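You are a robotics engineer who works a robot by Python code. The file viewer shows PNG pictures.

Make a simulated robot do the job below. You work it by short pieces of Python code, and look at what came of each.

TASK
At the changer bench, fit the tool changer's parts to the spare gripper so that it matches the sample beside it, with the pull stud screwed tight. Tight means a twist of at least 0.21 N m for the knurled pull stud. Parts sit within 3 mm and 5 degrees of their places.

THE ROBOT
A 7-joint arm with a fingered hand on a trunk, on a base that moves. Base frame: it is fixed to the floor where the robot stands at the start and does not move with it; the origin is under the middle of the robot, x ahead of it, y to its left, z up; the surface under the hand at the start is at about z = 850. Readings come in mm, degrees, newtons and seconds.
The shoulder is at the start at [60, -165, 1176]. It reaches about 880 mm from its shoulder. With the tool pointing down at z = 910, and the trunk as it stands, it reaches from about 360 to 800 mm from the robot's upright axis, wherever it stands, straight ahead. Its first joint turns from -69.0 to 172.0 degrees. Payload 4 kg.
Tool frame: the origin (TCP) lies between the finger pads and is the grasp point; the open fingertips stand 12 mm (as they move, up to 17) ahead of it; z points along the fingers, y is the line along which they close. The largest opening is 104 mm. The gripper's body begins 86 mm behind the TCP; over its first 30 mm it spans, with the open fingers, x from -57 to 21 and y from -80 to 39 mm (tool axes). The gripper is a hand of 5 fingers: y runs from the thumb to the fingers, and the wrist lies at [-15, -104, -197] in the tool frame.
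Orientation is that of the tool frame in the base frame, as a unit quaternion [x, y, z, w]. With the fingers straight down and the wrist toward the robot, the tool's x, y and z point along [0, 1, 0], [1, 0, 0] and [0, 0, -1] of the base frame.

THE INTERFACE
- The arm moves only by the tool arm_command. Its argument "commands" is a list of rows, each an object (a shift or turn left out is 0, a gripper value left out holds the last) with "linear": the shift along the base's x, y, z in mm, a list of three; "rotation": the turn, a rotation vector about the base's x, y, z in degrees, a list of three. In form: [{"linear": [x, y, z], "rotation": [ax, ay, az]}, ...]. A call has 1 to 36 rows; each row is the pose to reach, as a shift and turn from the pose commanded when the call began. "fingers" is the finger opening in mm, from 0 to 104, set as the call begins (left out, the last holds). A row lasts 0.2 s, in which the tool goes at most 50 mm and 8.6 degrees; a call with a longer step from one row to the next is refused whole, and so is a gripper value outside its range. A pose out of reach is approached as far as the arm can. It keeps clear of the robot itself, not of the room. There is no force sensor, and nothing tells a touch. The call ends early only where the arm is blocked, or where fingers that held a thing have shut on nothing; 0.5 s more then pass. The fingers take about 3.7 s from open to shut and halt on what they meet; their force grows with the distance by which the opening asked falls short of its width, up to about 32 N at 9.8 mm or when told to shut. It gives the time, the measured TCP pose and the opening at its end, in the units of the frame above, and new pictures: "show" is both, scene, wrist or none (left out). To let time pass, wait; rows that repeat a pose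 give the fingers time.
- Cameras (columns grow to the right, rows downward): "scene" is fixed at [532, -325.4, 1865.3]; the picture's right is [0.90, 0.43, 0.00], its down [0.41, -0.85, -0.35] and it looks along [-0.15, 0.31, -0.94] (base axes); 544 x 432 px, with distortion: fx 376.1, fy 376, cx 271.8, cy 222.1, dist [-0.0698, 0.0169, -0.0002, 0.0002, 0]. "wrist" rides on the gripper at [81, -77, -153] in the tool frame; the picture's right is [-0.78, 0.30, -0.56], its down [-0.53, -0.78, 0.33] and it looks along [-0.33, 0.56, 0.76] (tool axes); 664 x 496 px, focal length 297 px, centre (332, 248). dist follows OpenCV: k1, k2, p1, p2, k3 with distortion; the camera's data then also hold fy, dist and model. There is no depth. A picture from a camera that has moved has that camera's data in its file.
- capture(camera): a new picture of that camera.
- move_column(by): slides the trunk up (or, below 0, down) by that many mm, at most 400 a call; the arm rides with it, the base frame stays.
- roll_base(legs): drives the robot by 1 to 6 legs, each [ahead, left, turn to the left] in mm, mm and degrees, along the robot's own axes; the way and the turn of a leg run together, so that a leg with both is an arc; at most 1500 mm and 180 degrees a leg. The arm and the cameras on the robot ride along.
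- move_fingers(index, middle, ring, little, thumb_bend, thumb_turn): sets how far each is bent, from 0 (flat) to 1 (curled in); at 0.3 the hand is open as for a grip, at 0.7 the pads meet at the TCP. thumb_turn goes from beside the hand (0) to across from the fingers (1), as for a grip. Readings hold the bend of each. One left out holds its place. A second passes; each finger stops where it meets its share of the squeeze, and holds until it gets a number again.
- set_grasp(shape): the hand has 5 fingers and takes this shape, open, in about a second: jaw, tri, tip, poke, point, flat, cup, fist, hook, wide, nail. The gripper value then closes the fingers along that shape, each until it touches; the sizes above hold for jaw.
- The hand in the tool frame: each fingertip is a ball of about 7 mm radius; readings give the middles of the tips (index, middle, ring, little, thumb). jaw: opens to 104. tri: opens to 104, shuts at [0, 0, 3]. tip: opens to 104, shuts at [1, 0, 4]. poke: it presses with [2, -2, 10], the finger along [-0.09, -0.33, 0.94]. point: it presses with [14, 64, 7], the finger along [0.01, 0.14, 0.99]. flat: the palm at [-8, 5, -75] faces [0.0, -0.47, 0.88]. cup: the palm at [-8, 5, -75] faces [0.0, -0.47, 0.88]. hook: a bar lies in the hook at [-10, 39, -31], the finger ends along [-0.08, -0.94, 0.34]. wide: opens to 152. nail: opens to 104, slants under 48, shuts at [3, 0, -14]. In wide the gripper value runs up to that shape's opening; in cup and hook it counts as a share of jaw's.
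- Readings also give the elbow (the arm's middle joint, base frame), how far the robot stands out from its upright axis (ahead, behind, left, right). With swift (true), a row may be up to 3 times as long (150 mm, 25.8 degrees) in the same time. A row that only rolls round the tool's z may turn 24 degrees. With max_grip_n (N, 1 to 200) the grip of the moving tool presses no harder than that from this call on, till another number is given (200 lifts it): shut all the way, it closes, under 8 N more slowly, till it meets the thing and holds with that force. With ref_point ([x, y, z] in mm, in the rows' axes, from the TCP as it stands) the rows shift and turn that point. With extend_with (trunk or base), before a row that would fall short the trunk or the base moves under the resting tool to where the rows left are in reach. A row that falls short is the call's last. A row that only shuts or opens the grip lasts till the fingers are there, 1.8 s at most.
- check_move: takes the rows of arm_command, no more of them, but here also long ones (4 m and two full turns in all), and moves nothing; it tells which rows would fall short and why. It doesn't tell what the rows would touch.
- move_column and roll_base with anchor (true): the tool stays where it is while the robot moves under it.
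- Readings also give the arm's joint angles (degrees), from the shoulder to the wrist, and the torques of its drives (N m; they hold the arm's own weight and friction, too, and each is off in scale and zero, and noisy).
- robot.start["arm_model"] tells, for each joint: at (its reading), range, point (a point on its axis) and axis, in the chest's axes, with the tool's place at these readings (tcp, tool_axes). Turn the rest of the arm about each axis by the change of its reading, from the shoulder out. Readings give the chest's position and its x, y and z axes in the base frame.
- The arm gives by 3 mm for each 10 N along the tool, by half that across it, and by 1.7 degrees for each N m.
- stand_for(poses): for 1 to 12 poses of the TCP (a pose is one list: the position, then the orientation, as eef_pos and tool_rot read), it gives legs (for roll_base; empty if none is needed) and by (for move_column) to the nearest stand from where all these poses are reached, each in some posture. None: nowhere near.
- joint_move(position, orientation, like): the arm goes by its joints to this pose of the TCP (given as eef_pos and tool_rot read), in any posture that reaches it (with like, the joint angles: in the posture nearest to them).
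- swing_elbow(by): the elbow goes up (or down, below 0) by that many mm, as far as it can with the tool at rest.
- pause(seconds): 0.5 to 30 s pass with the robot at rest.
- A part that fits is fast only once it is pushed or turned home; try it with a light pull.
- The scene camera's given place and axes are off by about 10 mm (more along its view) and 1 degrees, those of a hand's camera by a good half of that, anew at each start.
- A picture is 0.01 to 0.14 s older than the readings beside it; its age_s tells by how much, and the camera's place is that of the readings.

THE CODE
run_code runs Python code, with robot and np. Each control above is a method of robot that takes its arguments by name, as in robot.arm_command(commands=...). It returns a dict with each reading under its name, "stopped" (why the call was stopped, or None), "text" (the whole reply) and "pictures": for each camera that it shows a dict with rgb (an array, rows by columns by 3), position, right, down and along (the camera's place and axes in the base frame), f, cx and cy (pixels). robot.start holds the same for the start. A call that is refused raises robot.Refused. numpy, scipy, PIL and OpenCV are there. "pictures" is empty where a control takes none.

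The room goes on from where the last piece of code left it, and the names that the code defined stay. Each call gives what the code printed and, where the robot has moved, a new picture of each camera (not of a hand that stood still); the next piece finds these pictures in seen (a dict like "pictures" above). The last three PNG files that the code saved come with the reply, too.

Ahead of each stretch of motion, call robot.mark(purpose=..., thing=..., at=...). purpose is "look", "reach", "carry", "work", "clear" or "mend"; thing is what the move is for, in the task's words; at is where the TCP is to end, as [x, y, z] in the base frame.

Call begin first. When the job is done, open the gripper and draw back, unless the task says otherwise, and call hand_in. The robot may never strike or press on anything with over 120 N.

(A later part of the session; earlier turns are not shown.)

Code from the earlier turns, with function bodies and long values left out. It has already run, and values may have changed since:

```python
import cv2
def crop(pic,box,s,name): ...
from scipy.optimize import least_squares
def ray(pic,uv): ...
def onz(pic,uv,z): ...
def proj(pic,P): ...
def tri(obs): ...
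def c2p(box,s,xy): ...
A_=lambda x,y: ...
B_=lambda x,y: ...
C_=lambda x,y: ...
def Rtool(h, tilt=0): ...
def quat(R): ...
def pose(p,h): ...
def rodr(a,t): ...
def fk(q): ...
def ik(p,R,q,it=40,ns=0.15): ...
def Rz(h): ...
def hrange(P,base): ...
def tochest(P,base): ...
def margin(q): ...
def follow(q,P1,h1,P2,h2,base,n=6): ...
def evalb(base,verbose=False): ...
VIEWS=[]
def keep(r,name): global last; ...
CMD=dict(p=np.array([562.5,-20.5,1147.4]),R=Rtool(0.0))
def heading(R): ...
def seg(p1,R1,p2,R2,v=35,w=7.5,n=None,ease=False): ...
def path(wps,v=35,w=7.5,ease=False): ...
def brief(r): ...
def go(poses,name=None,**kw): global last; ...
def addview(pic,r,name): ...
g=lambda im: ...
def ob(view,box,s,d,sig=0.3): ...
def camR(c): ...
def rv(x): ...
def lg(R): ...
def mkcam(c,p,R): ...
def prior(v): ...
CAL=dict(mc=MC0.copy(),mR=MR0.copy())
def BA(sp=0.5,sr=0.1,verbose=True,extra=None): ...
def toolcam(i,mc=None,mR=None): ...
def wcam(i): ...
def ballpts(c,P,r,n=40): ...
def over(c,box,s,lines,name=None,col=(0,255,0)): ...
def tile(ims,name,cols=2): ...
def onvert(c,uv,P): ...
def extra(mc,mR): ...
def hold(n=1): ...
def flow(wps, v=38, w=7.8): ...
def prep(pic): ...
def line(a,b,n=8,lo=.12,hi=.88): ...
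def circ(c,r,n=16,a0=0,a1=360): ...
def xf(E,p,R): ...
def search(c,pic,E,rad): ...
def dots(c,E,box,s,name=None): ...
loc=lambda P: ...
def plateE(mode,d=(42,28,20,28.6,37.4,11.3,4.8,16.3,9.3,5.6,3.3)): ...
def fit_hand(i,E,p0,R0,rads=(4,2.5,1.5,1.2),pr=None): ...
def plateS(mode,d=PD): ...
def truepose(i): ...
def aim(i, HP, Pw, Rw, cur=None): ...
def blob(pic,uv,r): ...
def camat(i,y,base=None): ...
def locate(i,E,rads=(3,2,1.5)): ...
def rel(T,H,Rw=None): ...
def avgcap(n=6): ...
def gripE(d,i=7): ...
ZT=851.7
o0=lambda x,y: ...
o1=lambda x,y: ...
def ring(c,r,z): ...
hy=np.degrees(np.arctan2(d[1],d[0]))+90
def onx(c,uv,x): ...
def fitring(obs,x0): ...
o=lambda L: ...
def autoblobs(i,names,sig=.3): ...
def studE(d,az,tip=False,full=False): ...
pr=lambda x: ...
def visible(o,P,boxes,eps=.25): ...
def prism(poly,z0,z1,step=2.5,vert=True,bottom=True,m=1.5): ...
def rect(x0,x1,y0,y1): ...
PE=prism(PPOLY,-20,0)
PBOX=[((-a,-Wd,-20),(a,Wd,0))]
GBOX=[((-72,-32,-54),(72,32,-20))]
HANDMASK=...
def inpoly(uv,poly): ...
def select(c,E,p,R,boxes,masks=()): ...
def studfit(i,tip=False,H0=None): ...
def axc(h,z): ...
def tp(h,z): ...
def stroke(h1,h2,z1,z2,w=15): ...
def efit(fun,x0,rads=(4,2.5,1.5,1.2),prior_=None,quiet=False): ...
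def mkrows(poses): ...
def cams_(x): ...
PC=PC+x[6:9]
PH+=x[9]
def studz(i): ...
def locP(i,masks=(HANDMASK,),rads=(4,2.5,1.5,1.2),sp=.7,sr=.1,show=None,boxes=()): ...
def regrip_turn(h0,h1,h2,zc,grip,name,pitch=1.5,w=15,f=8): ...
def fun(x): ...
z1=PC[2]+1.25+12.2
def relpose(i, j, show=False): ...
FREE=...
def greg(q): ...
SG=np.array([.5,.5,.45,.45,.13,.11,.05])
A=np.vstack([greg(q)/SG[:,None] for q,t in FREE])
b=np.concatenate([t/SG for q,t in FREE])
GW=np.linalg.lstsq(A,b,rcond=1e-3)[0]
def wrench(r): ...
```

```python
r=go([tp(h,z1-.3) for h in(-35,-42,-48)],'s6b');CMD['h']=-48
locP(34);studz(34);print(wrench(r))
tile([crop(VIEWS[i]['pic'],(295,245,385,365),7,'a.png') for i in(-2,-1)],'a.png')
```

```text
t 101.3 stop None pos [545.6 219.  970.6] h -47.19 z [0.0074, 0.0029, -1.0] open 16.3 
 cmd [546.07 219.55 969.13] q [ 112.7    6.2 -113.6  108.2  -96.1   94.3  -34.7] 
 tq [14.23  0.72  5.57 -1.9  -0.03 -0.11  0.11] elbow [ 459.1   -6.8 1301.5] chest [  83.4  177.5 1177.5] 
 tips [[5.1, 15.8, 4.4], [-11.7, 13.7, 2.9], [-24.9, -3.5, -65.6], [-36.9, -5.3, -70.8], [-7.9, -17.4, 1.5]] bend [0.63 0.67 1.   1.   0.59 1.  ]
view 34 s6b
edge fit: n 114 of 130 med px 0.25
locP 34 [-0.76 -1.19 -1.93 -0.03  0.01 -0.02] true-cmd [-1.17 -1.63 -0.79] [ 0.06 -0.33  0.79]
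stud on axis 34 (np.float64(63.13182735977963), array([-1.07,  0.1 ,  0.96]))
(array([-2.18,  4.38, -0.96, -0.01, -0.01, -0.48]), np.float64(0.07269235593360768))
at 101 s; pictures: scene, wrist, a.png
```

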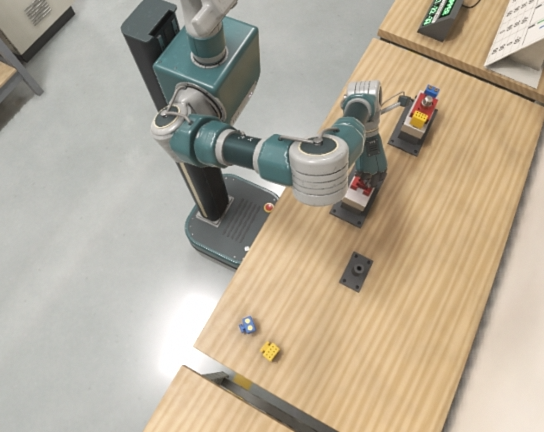

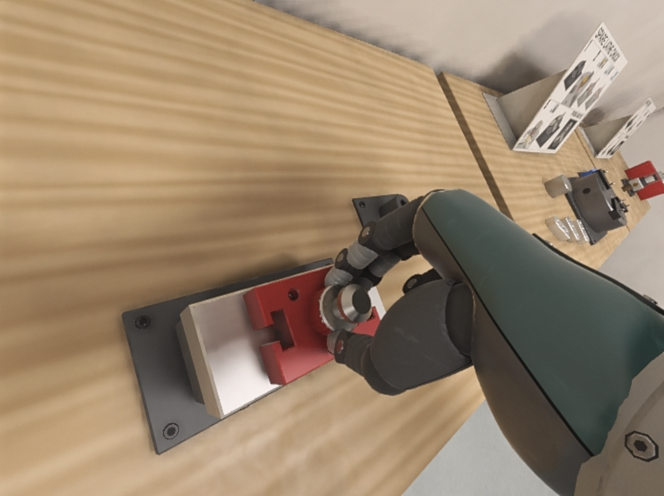

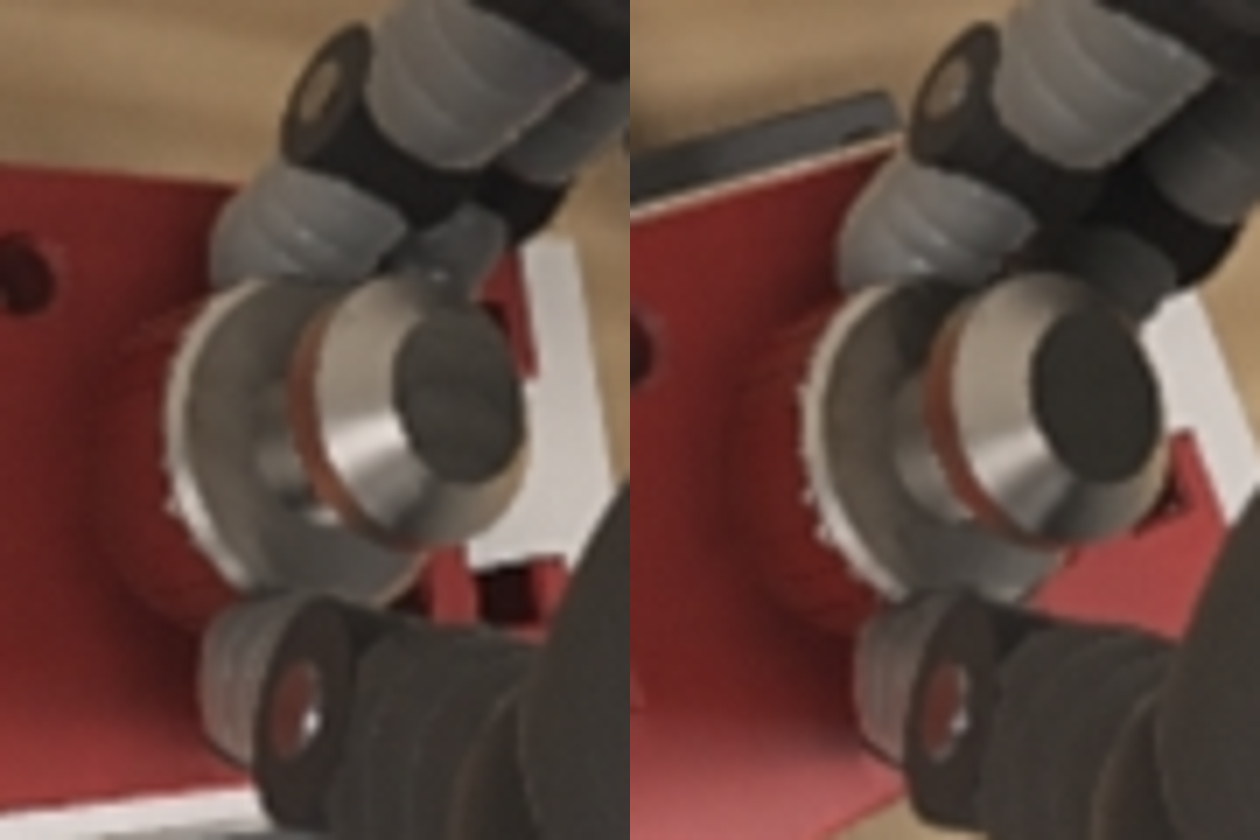

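```python
robot.mark(purpose='clear',thing='pull stud',at=[546,219,1020])
r=go(hold(1),'s6 released',fingers=46);print(wrench(r))
relpose(34,35)
X=CAL['X'];yc=np.mean([X[k] for k in ['y1','y4','y5','y8']],0)+Rz(hy)@[0,-2.2,0];print(yc,hy)
robot.mark(purpose='reach',thing='yellow module',at=[yc[0],yc[1],886])
ps=flow([(CMD['p']+[0,0,50],-48),((535,60,1030),-35),((yc[0]+2,yc[1]+20,965),-14),((yc[0],yc[1],930),hy-180)])
print(np.array([p for p,R in ps[:6]]));ck=robot.check_move(commands=mkrows(ps))['text'];print(ck)
if ck.startswith('every'):
    r=go(ps,'over yellow');CMD['h']=hy-180
    crop(VIEWS[-1]['pic'],(240,250,380,390),7,'a.png')
```

```text
t 102.9 stop None pos [546.1 218.2 969.4] h -47.91 z [0.0007, -0.0019, -1.0] open 46.9 
 cmd [546.07 219.55 969.13] q [ 112.5    6.  -113.5  107.6  -95.5   94.5  -34.7] 
 tq [15.19  2.34  4.63 -2.37 -0.53  0.68 -0.29] elbow [ 457.7    0.4 1299.8] chest [  82.6  177.2 1176.1] 
 tips [[9.6, 30.0, 4.1], [-9.5, 30.2, 4.6], [-24.9, -7.1, -57.1], [-36.9, -8.3, -62.1], [-1.5, -32.1, 2.6]] bend [0.53 0.52 0.96 0.96 0.51 1.  ]
view 35 s6 released
(array([-0.02,  0.24,  0.3 , -0.  ,  0.01,  0.03]), np.float64(0.07227211637322709))
rel 34 35 n 236 [-0.51, 1.436, -0.224, -0.106, 0.264, -0.651] sd [0.023, 0.029, 0.083, 0.005, 0.014, 0.003] med 0.12844281301234162
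[ 510.91 -291.97  889.31] 168.34022206600733
[[ 546.07  219.55  980.28]
 [ 546.07  219.55 1006.28]
 [ 544.46  196.58 1024.85]
 [ 541.89  159.63 1027.57]
 [ 539.31  122.61 1029.03]
 [ 536.75   85.57 1029.82]]
every row is in reach
fingertips at the last pose, as now bent (base frame): [[541.0, -288.0, 926.0], [537.0, -306.0, 926.0], [497.0, -314.0, 987.0], [494.0, -326.0, 992.0], [478.0, -286.0, 927.0]]
t 107.6 stop None pos [ 508.4 -289.8  930.8] h -12.02 z [-0.0013, 0.0016, -1.0] open 46.8 
 cmd [ 510.91 -291.97  930.  ] q [ 121.   104.7 -122.9  113.3 -114.2   56.9 -152.6] 
 tq [ 4.58 -7.39  6.29  1.02 -0.36 -0.48 -0.22] elbow [  85.7 -318.5 1129.4] chest [  81.3  175.  1175.1] 
 tips [[9.6, 30.0, 4.1], [-9.5, 30.2, 4.6], [-25.3, -7.4, -56.2], [-36.9, -8.3, -62.1], [-1.5, -32.1, 2.6]] bend [0.53 0.52 0.95 0.96 0.51 1.  ]
view 36 over yellow
at 108 s; pictures: scene, wrist, a.png
```

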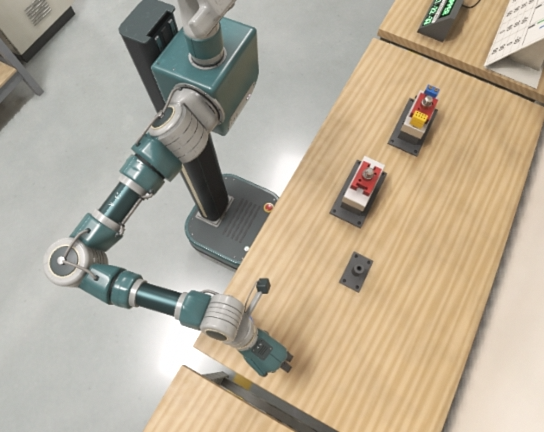

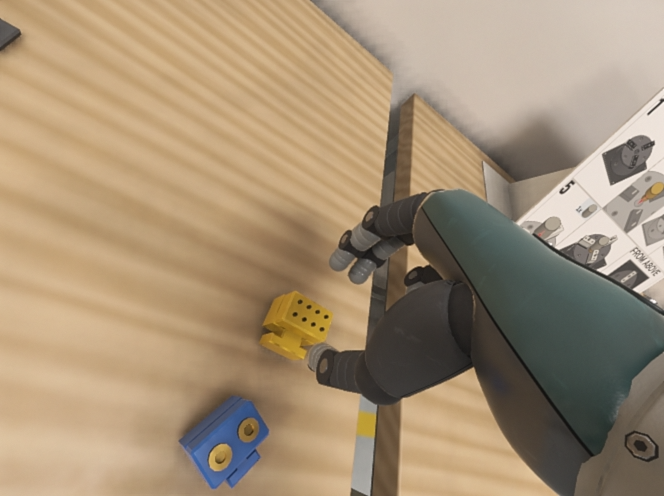

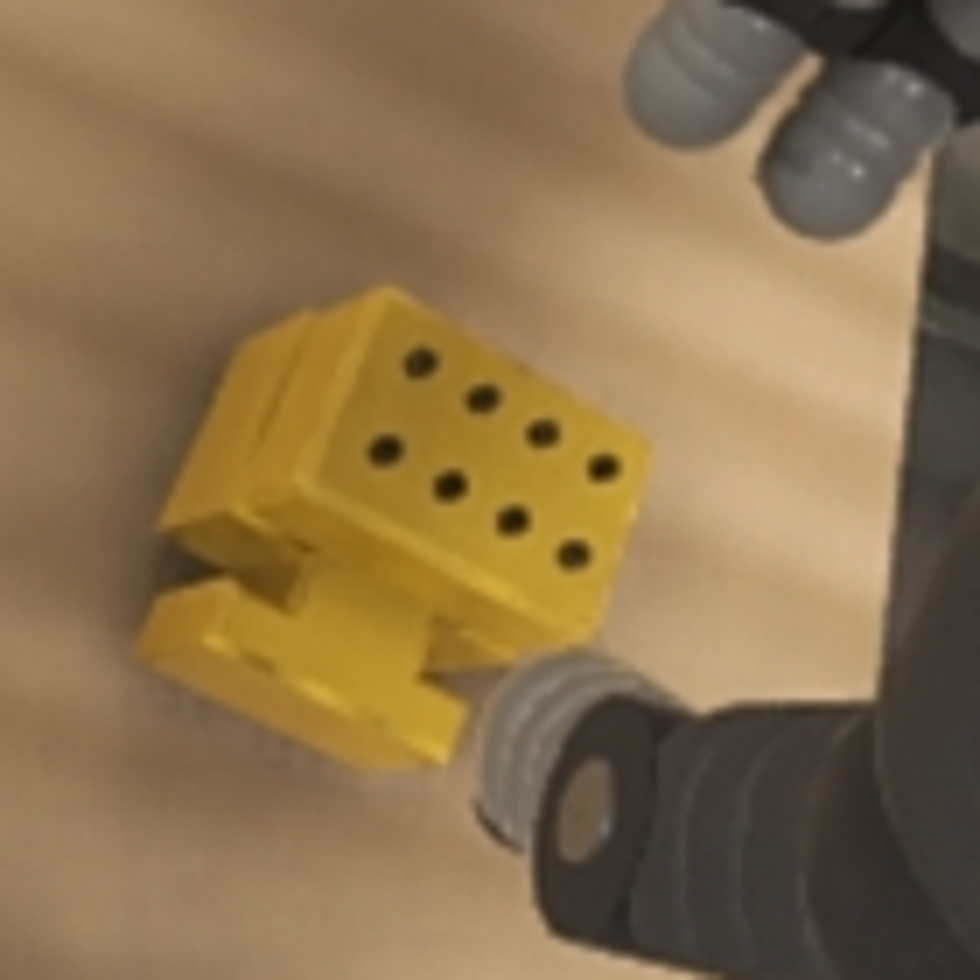

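```python
ob(36,(240,250),7,dict(y1=(420,362),y4=(603,467),y5=(386,451),y8=(574,554)),.2)
keepcal={k:CAL[k] for k in CAL}
BA(extra=extra,verbose=False);X=CAL['X'];print(CAL['mc'],{k:X[k] for k in X if k[0]=='y'},CAL['T'][36][0])
BAC=dict(CAL['cams']);BAT=dict(CAL['T']);CAL.update(keepcal);CAL['X']=X
for i in(0,1,2,36):
    CAL['cams'][i]=BAC[i];R=camR(BAC[i])@CAL['mR'].T;CAL['T'][i]=(BAC[i]['position']-R@CAL['mc'],R)
def modE(d):
    D,Wd,H1,D2,W2,H2,xa,xb,wn,wh,Ht=d
    low=[(-D,-Wd),(D,-Wd),(D,-wn),(xa,-wn),(xa,-wh),(xb,-wh),(xb,wh),(xa,wh),(xa,wn),(D,wn),(D,Wd),(-D,Wd)]
    ns=[9,4,2,3,3,12,3,3,2,4,9,14];E=[]
    for k in range(12):
        a,b=low[k],low[(k+1)%12];m=(.3,.7) if ns[k]<4 else (.12,.88)
        E.append(line(a+(0,),b+(0,),ns[k],*m))
        if 2<=k<=8: E.append(line(a+(Ht,),b+(Ht,),ns[k],*m))
        if k not in(2,9): E.append(line(a+(0,),a+(H1 if k in(0,1,10,11) else Ht,),6,.15,.85))
    cap=rect(-D2,D2,-W2,W2)
    for k in range(4):
        a,b=cap[k],cap[(k+1)%4];E+=[line(a+(H2,),b+(H2,),[9,14][k%2]),line(a+(H1,),a+(H2,),5,.25,.85)]
    return np.vstack(E)
def modB(d):
    D,Wd,H1,D2,W2,H2,xa,xb,wn,wh,Ht=d
    return [((-D,-Wd,0),(D,Wd,H1)),((-D2,-W2,1),(D2,W2,H2)),((0,-wn,0),(xb,wn,Ht)),((xa,-wh,0),(xb,wh,Ht))]
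def yholes(z): return np.vstack([circ((x,y,z),1.6,8) for x in(-5,5) for y in(-12,-4,4,12)])
yc=np.mean([X[k] for k in ['y1','y4','y5','y8']],0);d=X['y1']+X['y5']-X['y4']-X['y8'];hy=np.degrees(np.arctan2(d[1],d[0]))+90;print(yc,hy)
c=wcam(36)
f=lambda L,z:[np.round((Rz(-hy)@(onz(c,c2p((240,250),7,p),z)-yc))[:2],1).tolist() for p in L]
print('top',f([(390,284),(653,442),(598,637),(297,484)],yc[2]-2))
print('tab',f([(232,580),(208,638),(446,767),(471,707),(418,680),(292,612),(305,553),(432,618),(308,309),(235,508)],ZT+20))
print('bot',f([(157,527),(240,340),(133,655),(155,600),(358,769)],ZT))
YD=np.array([12,19,20,11.5,18.5,36,17.5,24.4,8,15.5,20]);YP=np.r_[yc[:2],ZT]
tile([dots(wcam(i),xf(select(wcam(i),modE(YD),YP,Rz(hy),modB(YD)),YP,Rz(hy)),b,s) for i,b,s in[(36,(250,280,345,370),7),(0,(255,328,312,382),11),(1,(335,425,392,479),11),(2,(335,272,392,326),11)]],'a.png')
```

```text
[  83.36  -74.87 -148.58] {'y1': array([ 517.72, -283.23,  889.16]), 'y4': array([ 512.84, -306.83,  889.16]), 'y5': array([ 507.85, -281.2 ,  889.15]), 'y8': array([ 502.95, -304.72,  889.2 ])} [ 509.49 -289.81  930.8 ]
[ 510.34 -294.    889.17] 168.2701199809332
top [[-11.8, -17.8], [-11.4, 18.0], [10.9, 18.9], [11.7, -18.7]]
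tab [[18.6, -15.7], [24.8, -15.6], [25.8, 14.7], [19.1, 15.1], [19.1, 8.1], [18.7, -8.2], [12.6, -9.3], [12.5, 7.1], [-11.4, -19.9], [11.8, -18.5]]
bot [[11.6, -19.4], [-12.2, -19.6], [25.0, -15.8], [18.8, -16.1], [25.5, 14.0]]
at 108 s; pictures: a.png
```

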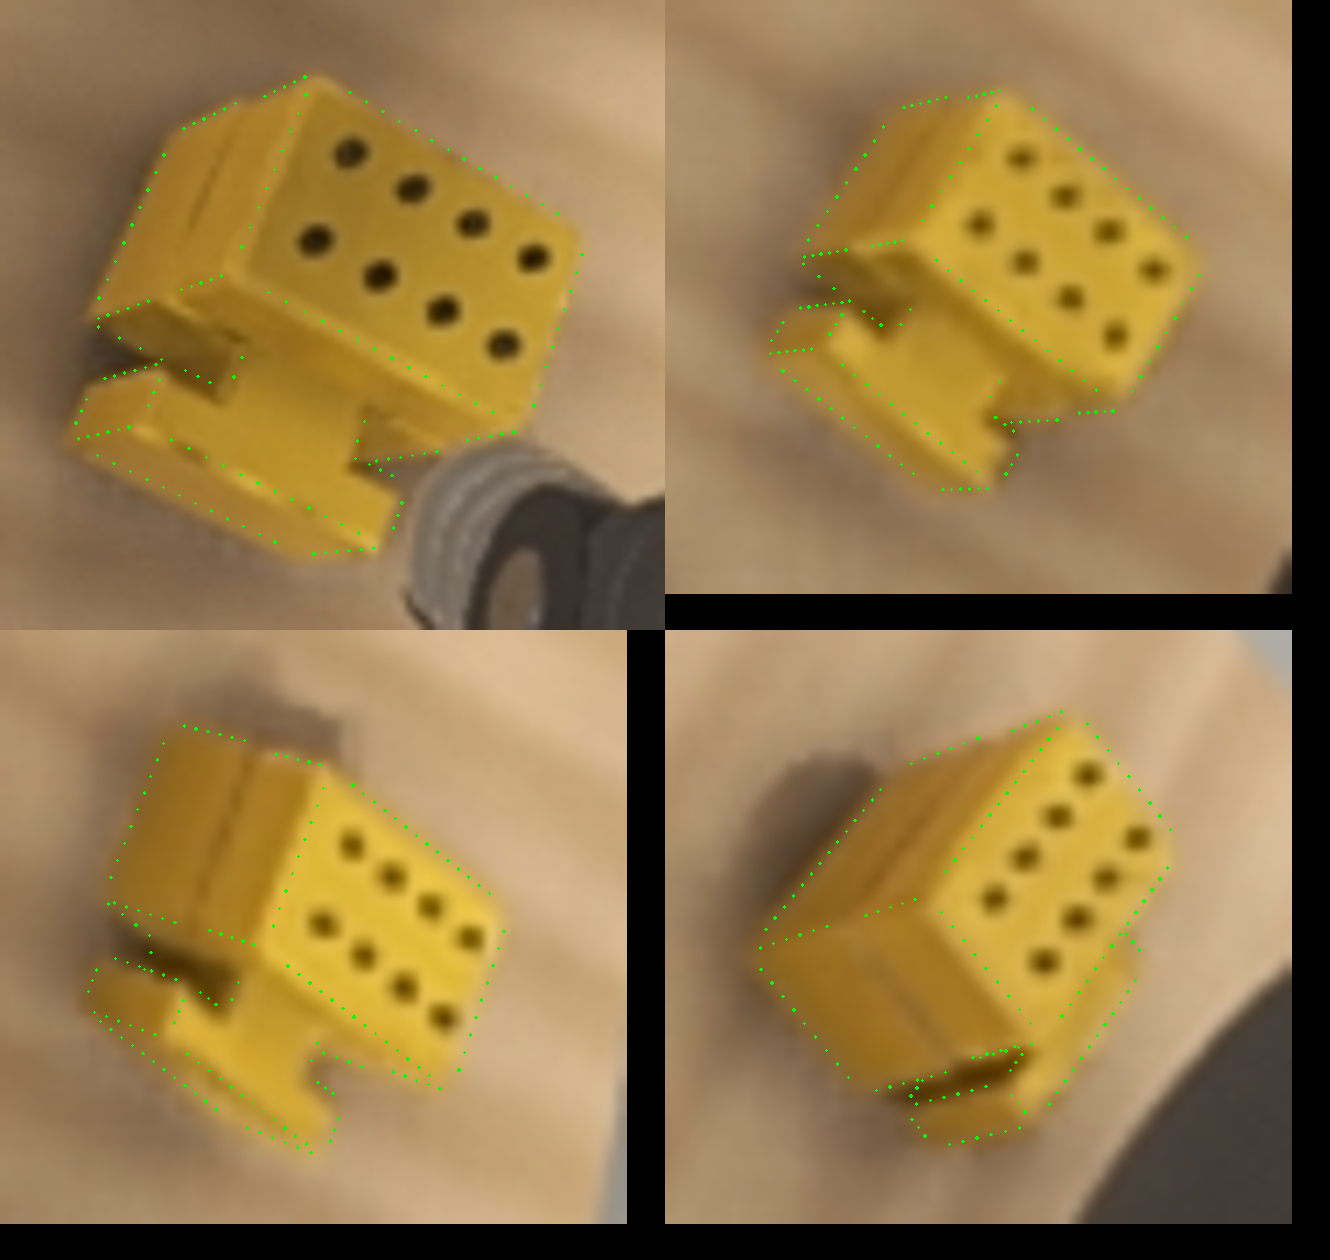

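```python
YD=np.array([12,19,20,11.5,18.5,36,18.7,25.3,8,15.4,20]);vs=(0,1,2,36)
THUMB=[(303,343),(335,338),(420,340),(420,420),(300,420)]
def selidx(c,E,p,R,boxes,masks=()):
    k=visible(R.T@(c['position']-p),E[:,:3],boxes);uv=proj(c,E[:,:3]@R.T+p)
    for m in masks: k&=~inpoly(uv,m)
    return k
IX={i:selidx(wcam(i),modE(YD),YP,Rz(hy),modB(YD),[THUMB] if i==36 else []) for i in vs}
def fun(x): return [(wcam(i),VIEWS[i]['pic'],xf(np.vstack([modE(x[:11])[IX[i]],yholes(x[15])]),YP+x[11:14]+x[16+3*k:19+3*k],Rz(hy+x[14]))) for k,i in enumerate(vs)]
x0=np.r_[YD,0,0,0,0,37.5,np.zeros(12)]
x,sd=efit(fun,x0,(2,1.5,1.2),lambda x:(x-x0)/np.r_[np.ones(11)*.7,1,1,1,1,1,np.ones(12)*.2]);print(x,sd)
YD=x[:11];YP=YP+x[11:14];hy+=x[14];YZ=x[15];print(YP,hy)
c,_,E=fun(np.r_[YD,0,0,0,0,x[15:]])[3];dots(c,E,(250,280,345,370),10,'a.png')
p,R=truepose(36)
pt=VIEWS[36]['cp']+(YP+[0,0,32.8]+Rz(hy)@[-.3,0,0]-p);hh=hy-180+(heading(VIEWS[36]['cR'])-heading(R));print(pt,hh)
robot.mark(purpose='reach',thing='yellow module',at=pt.tolist())
r=go(path([(pt+[0,0,16],hh,18),(pt,hh,8)]),'at yellow')
crop(VIEWS[-1]['pic'],(260,230,400,380),7,'b.png')
```

```text
edge fit: n 801 of 850 med px 0.19
[12.07 18.98 20.   11.96 18.74 35.21 17.99 24.99  8.49 15.43 19.41 -0.04  0.17 -0.9  -0.23 38.5  -0.01 -0.   -0.03 -0.04  0.04 -0.07  0.13 -0.06 -0.07 -0.09
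  0.03  0.13] [0.08 0.1  0.7  0.05 0.09 0.21 0.12 0.07 0.16 0.12 0.25 0.11 0.19 0.33 0.14 0.2  0.13 0.14 0.19 0.12 0.16 0.17 0.17 0.14 0.17 0.13 0.13 0.18]
[ 510.29 -293.83  850.8 ] 168.04108287005116
[ 512.19 -295.61  883.02] -11.640859085341019
t 108.7 stop None pos [ 510.2 -294.7  883.8] h -11.93 z [-0.0041, 0.0018, -1.0] open 46.8 
 cmd [ 512.19 -295.61  883.02] q [ 108.5  101.8 -121.9  110.5 -117.5   45.4 -148.1] 
 tq [ 4.7  -4.17  6.31  0.87 -0.43 -0.66 -0.18] elbow [  95.3 -321.7 1149.4] chest [  81.3  173.2 1176.5] 
 tips [[9.6, 30.0, 4.1], [-9.5, 30.2, 4.6], [-25.3, -7.4, -56.2], [-36.9, -8.3, -62.1], [-1.5, -32.1, 2.6]] bend [0.53 0.52 0.95 0.96 0.51 1.  ]
view 37 at yellow
at 109 s; pictures: scene, wrist, a.png, b.png
```

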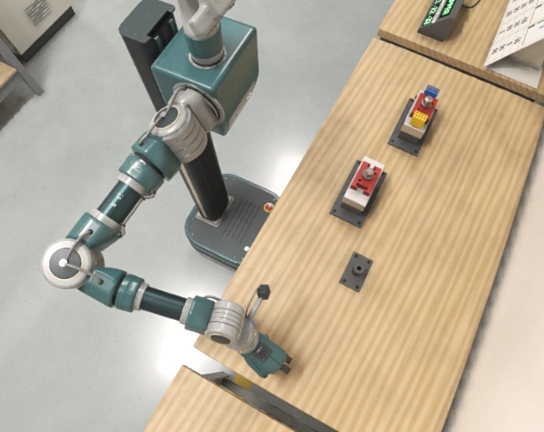

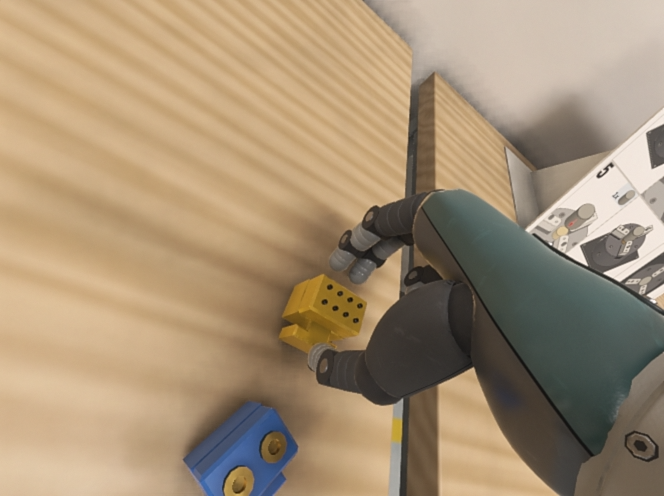

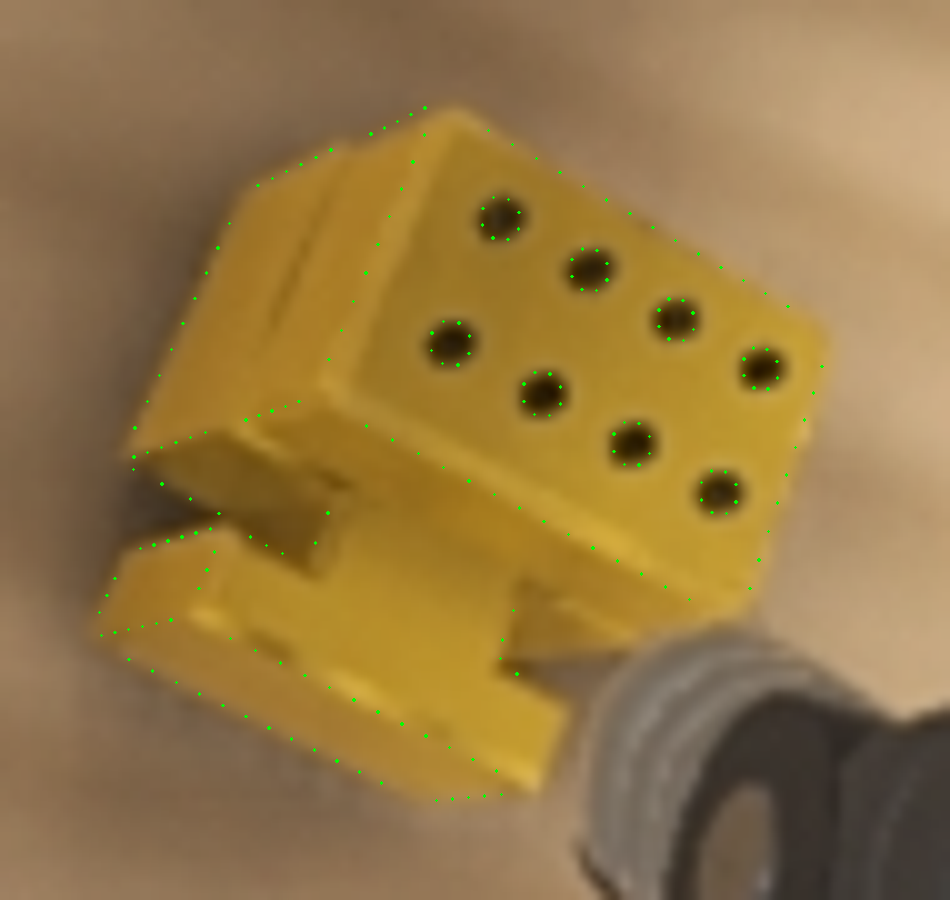

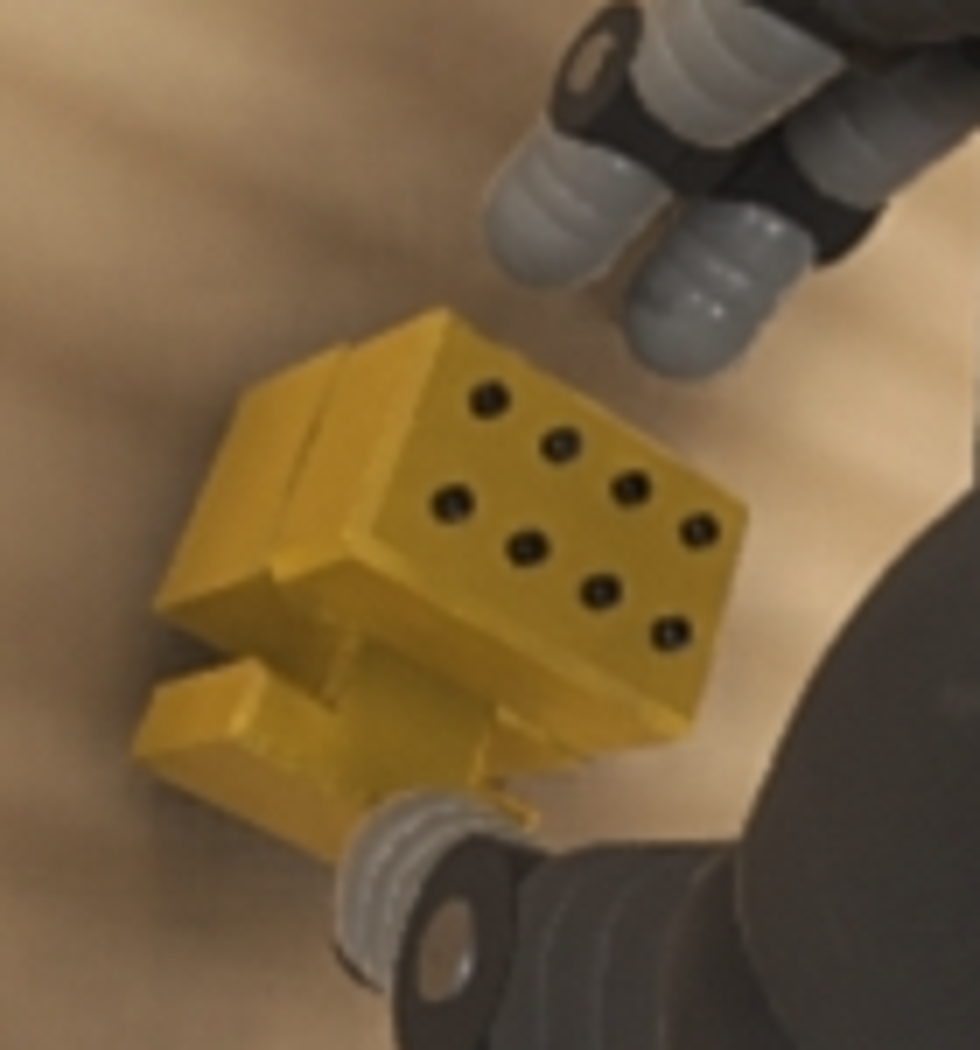

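```python
RY=Rtool(0).T@Rz(180)   # module frame in tool: tab toward thumb
def modfit(i,D,H0,masks,ex,rads=(4,2.5,1.5,1.2),show=None,sp=3,sr=3):
    c=toolcam(i);E=np.vstack([modE(D),ex]);E=E[selidx(c,E,*H0,modB(D),masks)]
    H=fit_hand(i,E,*H0,rads,lambda x:x/[sp,sp,sp,sr,sr,sr])
    if show: dots(c,xf(E,*H),(255,235,395,385),7,show)
    return H
HY37=modfit(37,YD,(np.array([0,0,33.]),RY),[THUMB],yholes(YZ))
r=go(hold(1),'yellow gripped',fingers=6,max_grip_n=18)
crop(VIEWS[-1]['pic'],(260,230,400,380),7,'b.png')
```

```text
edge fit: n 174 of 186 med px 0.22
in hand 37 [ 1.2  -0.75 32.24] drot [-0.6  -0.2  -0.04] sd [0.14 0.14 0.29 0.19 0.2  0.19]
t 110.0 stop None pos [ 511.3 -295.1  884.3] h -12.02 z [-0.0041, 0.0019, -1.0] open 18.4 
 cmd [ 512.19 -295.61  883.02] q [ 108.6  101.7 -121.9  110.4 -117.3   45.4 -148.2] 
 tq [ 3.5  -4.24  4.74 -0.05 -0.25 -0.26 -0.31] elbow [  94.4 -320.3 1151.2] chest [  81.1  173.6 1176.6] 
 tips [[8.7, 14.5, 4.3], [-8.7, 14.9, 3.6], [-25.7, -7.3, -58.5], [-37.4, -7.9, -64.7], [0.1, -18.9, 3.4]] bend [0.63 0.64 0.98 0.99 0.61 1.  ]
view 38 yellow gripped
at 110 s; pictures: scene, wrist, b.png
```

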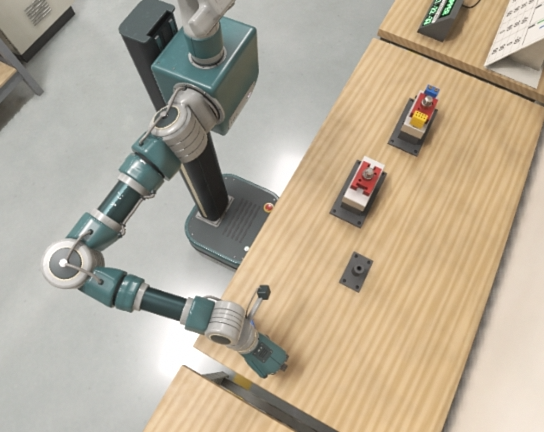

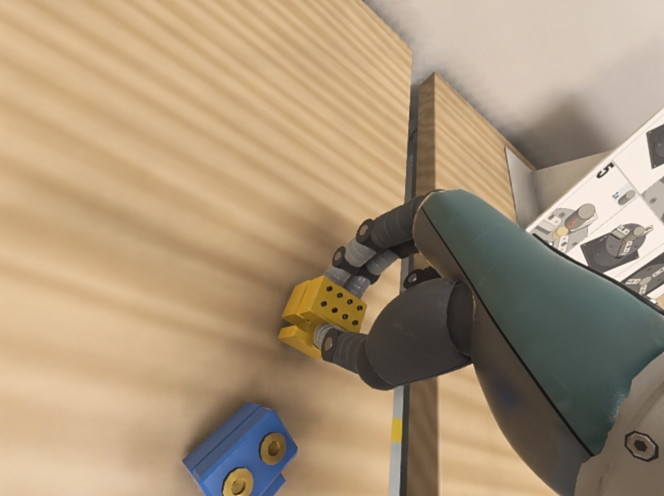

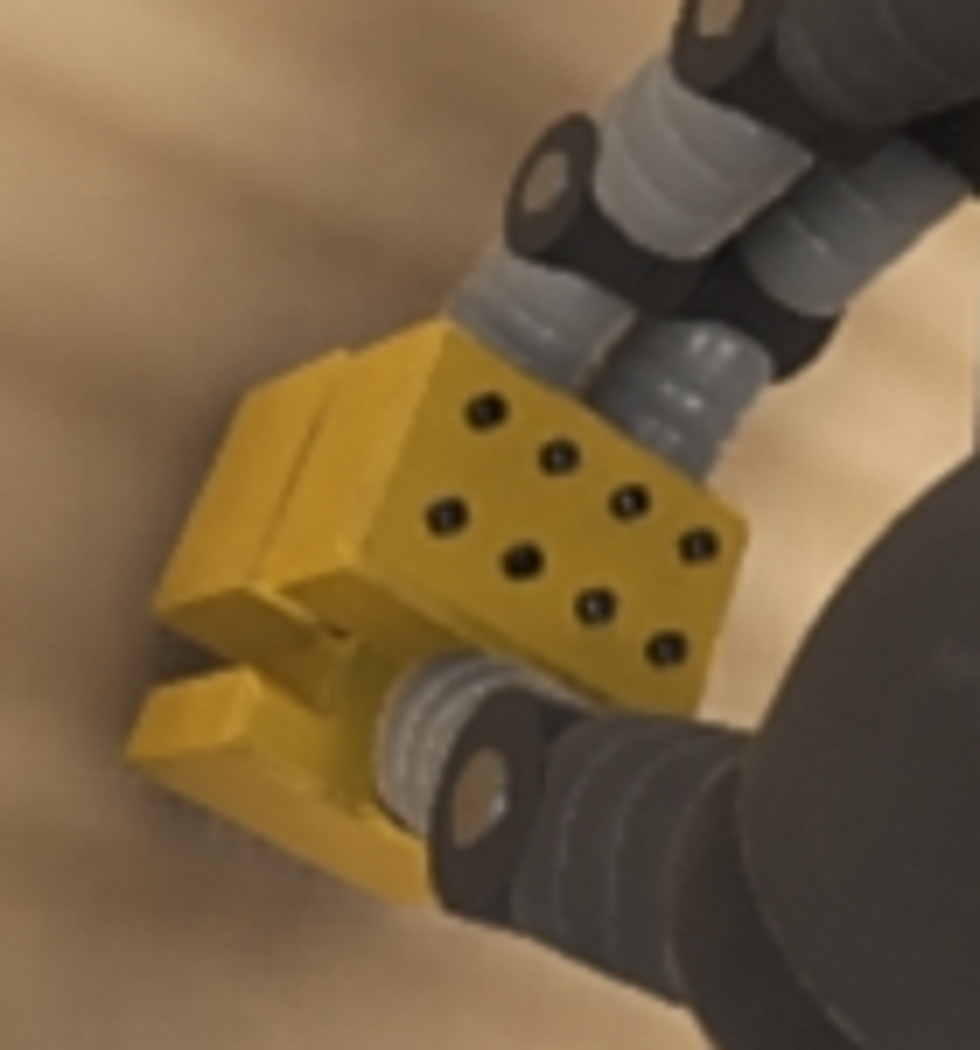

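```python
THUMB2=[(311,330),(322,320),(345,326),(420,326),(420,420),(318,420),(317,356),(310,346)]
HY=modfit(38,YD,HY37,[THUMB2],yholes(YZ))
YT=PC+Rz(PH)@[-54.7,0,-20];print(YT)
robot.mark(purpose='carry',thing='yellow module',at=(YT+[0,0,32.3]).tolist())
ps=flow([(CMD['p']+[0,0,40],hh),((525,-100,1000),-45),(YT+[1,-25,80],-88),(YT+[1,-2.5,66],-92)])
ck=robot.check_move(commands=mkrows(ps))['text'];print(ck)
if ck.startswith('every'):
    r=go(ps,'yellow over slot');CMD['h']=-92
    HY=modfit(39,YD,(HY[0],RY),[THUMB2],yholes(YZ),show='a.png')
```

```text
edge fit: n 168 of 176 med px 0.20
in hand 38 [ 1.44 -1.42 31.73] drot [-1.34  0.06  0.69] sd [0.14 0.12 0.31 0.17 0.21 0.17]
[542.28 164.99 935.98]
every row is in reach
fingertips at the last pose, as now bent (base frame): [[550.0, 148.0, 998.0], [533.0, 149.0, 998.0], [517.0, 171.0, 1061.0], [505.0, 172.0, 1067.0], [543.0, 182.0, 999.0]]
t 113.8 stop None pos [ 541.8  163.8 1002.2] h -92.06 z [0.0021, 0.006, -1.0] open 17.3 
 cmd [ 543.28  162.49 1001.98] q [ 118.4    7.4 -118.5   97.7  -69.4  101.   -10.2] 
 tq [15.39  1.65  4.27 -3.1  -0.19  0.88 -0.29] elbow [ 442.9  -13.9 1330.5] chest [  83.1  177.2 1175.9] 
 tips [[8.7, 14.5, 4.3], [-8.1, 15.3, 4.2], [-25.4, -5.0, -63.3], [-37.3, -5.2, -70.7], [0.1, -18.9, 3.4]] bend [0.64 0.64 1.   1.   0.61 1.  ]
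view 39 yellow over slot
edge fit: n 158 of 176 med px 0.19
in hand 39 [ 1.48 -1.45 31.8 ] drot [-2.07  0.32  0.23] sd [0.14 0.13 0.3  0.18 0.21 0.19]
at 114 s; pictures: scene, wrist, a.png
```

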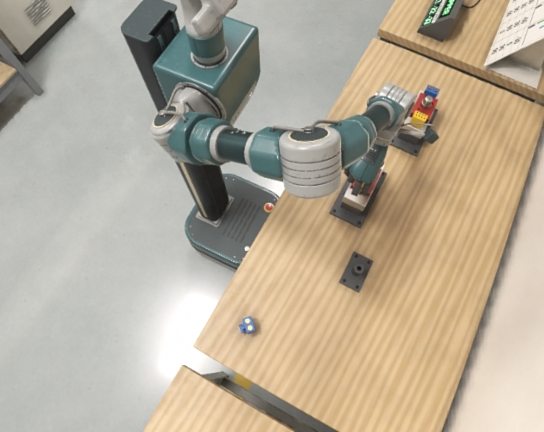

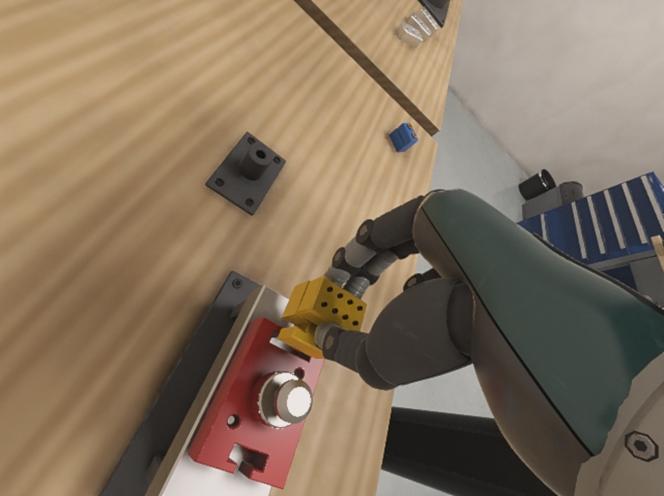

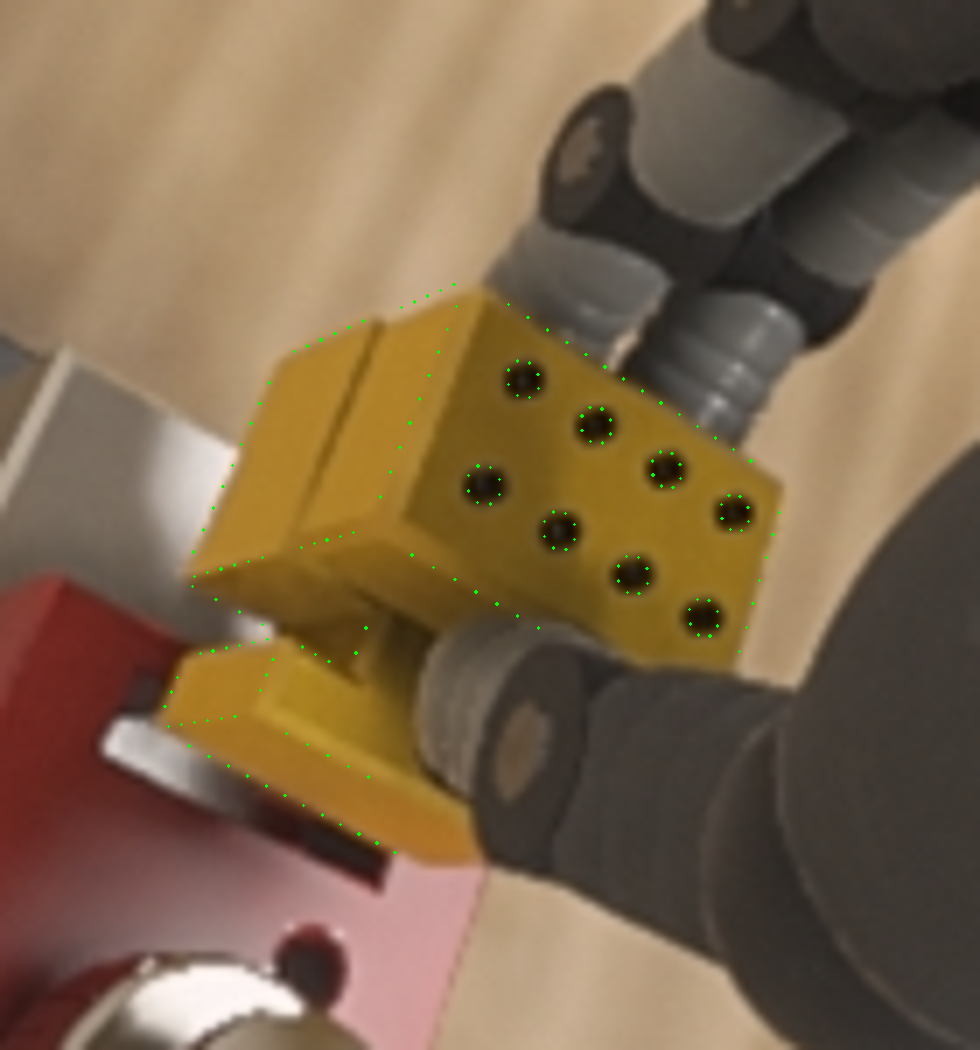

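```python
def modE(d):
    D,Wd,H1,D2,W2,H2,xa,xb,wn,wh,Ht,ch=d
    low=[(-D,-Wd),(D,-Wd),(D,-wn),(xa,-wn),(xa,-wh),(xb,-wh),(xb,wh),(xa,wh),(xa,wn),(D,wn),(D,Wd),(-D,Wd)]
    ns=[9,4,2,3,3,12,3,3,2,4,9,14];E=[]
    for k in range(12):
        a,b=low[k],low[(k+1)%12];m=(.3,.7) if ns[k]<4 else (.12,.88)
        E.append(line(a+(0,),b+(0,),ns[k],*m))
        if k in(4,5,6): E.append(line(a+(Ht,),b+(Ht,),ns[k],*m))
        if k not in(2,9): E.append(line(a+(0,),a+(18,),6,.15,.85))
    cap=rect(-D2,D2,-W2,W2);top=rect(-D2+ch,D2-ch,-W2+ch,W2-ch)
    for k in range(4):
        a,b=cap[k],cap[(k+1)%4];E+=[line(a+(H2,),b+(H2,),[9,14][k%2]),line(a+(20,),a+(H2,),5,.25,.85)]
        if k in NEAR: E+=[line(top[k]+(H2+ch,),top[(k+1)%4]+(H2+ch,),[9,14][k%2])]
    return np.vstack(E)
def modB(d):
    D,Wd,H1,D2,W2,H2,xa,xb,wn,wh,Ht,ch=d
    return [((-D,-Wd,0),(D,Wd,H1)),((-D2,-W2,1),(D2,W2,H2)),((0,-wn,0),(xb,wn,Ht)),((xa,-wh,0),(xb,wh,Ht))]
NEAR=(0,1)
YD=np.array([12,19,20,11.5,18,36.5,18,25,8.3,15.4,19.3,1.5])
VV={36:(wcam(36),(YP,Rz(hy)),[THUMB],.15),1:(wcam(1),(YP,Rz(hy)),[],.1),2:(wcam(2),(YP,Rz(hy)),[],.1),37:(toolcam(37),(HY37[0],prior(VIEWS[37])[1].T@Rz(hy)),[THUMB],.2),38:(toolcam(38),HY,[THUMB2],3),39:(toolcam(39),HY,[THUMB2],3)}
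IX={i:selidx(c,np.vstack([modE(YD),yholes(YZ)]),*H,modB(YD),m) for i,(c,H,m,s) in VV.items()}
def fun(x):
    E=np.vstack([modE(x[:12]),yholes(x[12])])
    return [(c,VIEWS[i]['pic'],xf(E[IX[i]],H[0]+x[13+6*k:16+6*k],rv(x[16+6*k:19+6*k])@H[1])) for k,(i,(c,H,m,s)) in enumerate(VV.items())]
x0=np.r_[YD,YZ,np.zeros(36)];sg=np.r_[np.ones(13)*.6,np.concatenate([[.5 if i<37 else 1.5]*3+[v[3]]*3 for i,v in VV.items()])]
x,sd=efit(fun,x0,(1.5,1.2,1.0),lambda x:(x-x0)/sg);print(x[:13],sd[:13]);print(x[13:].reshape(-1,6))
YD=x[:12];YZ=x[12]
HY=modfit(39,YD,(HY[0],RY),[THUMB2],yholes(YZ),(3,2,1.2,1.),show='a.png')
YMASK=[(277,328),(281,314),(293,283),(322,270),(420,300),(420,400),(322,362),(312,361),(275,341)]
STUDB=[((-16,-16,0),(16,16,17)),((-12,-12,0),(12,12,36))]
def locP(i,masks=(HANDMASK,),rads=(4,2.5,1.5,1.2),sp=.8,sr=.1,syaw=.1,show=None,boxes=STUDB,box=(170,280,380,496)):
    b=prior(VIEWS[i]);c=camat(i,np.zeros(6),b)[0];E=select(c,PE,PC,Rz(PH),PBOX+GBOX+list(boxes),masks)
    E=xf(E[~((E[:,2]<-19.9)&(E[:,1]<-27.9))],PC,Rz(PH))
    x,sd=efit(lambda x:[(camat(i,x,b)[0],VIEWS[i]['pic'],E)],np.zeros(6),rads,lambda x:x/[sp,sp,sp,sr,sr,syaw])
    c,T=camat(i,x,b);print('locP',i,x,sd,'true-cmd',T[0]-VIEWS[i]['cp'],lg(T[1]@VIEWS[i]['cR'].T));CAL['cams'][i]=c;CAL['T'][i]=T
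    if show: dots(c,E,box,5,show)
    return T
for i in(31,33,35): locP(i,syaw=1)
T=locP(39,[YMASK],syaw=1,show='b.png')
def relP(T,H,h=0): print('module in plate frame',Rz(-PH)@(T[0]+T[1]@H[0]-PC),lg(Rz(-PH)@T[1]@H[1]@Rz(-h)))
relP(T,HY)
```

```text
edge fit: n 1089 of 1260 med px 0.18
[12.03 19.13 20.   12.   18.09 35.44 17.68 24.92  8.69 15.61 19.48  1.49 38.49] [0.06 0.08 0.6  0.04 0.07 0.16 0.09 0.06 0.37 0.09 0.2  0.05 0.16]
[[-0.2   0.05  0.33  0.01  0.02  0.06]
 [-0.06  0.01 -0.15 -0.02 -0.    0.03]
 [ 0.13 -0.09 -0.07 -0.04 -0.01 -0.01]
 [-0.08 -0.16 -0.15 -0.17 -0.08 -0.17]
 [-0.17 -0.06 -0.11  0.22 -0.53  0.26]
 [-0.13 -0.05 -0.03  0.03  0.11 -0.18]]
edge fit: n 163 of 191 med px 0.17
in hand 39 [ 1.37 -1.54 31.67] drot [-2.04  0.39  0.09] sd [0.14 0.13 0.29 0.17 0.22 0.19]
edge fit: n 131 of 148 med px 0.15
locP 31 [ 0.15  0.16  1.28  0.04 -0.02  0.24] [0.14 0.06 0.3  0.09 0.09 0.09] true-cmd [-1.9   0.54  1.4 ] [-0.02  0.24  0.31]
edge fit: n 124 of 130 med px 0.14
locP 33 [-0.17 -0.05  0.26 -0.03 -0.03  0.32] [0.1  0.11 0.24 0.09 0.09 0.14] true-cmd [-0.22 -1.24  1.1 ] [-0.32 -0.22  0.49]
edge fit: n 109 of 127 med px 0.24
locP 35 [-1.42 -0.34 -1.89 -0.01  0.02 -0.1 ] [0.1  0.14 0.31 0.1  0.1  0.17] true-cmd [-1.73 -0.46 -1.74] [-0.08 -0.04 -0.  ]
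edge fit: n 133 of 155 med px 0.24
locP 39 [1.64 0.22 1.09 0.08 0.1  0.44] [0.14 0.09 0.22 0.09 0.09 0.08] true-cmd [0.5  1.08 1.51] [ 0.36 -0.03  0.39]
module in plate frame [-54.32  -2.92  15.85] [-0.42  1.68  0.28]
at 114 s; pictures: a.png, b.png
```

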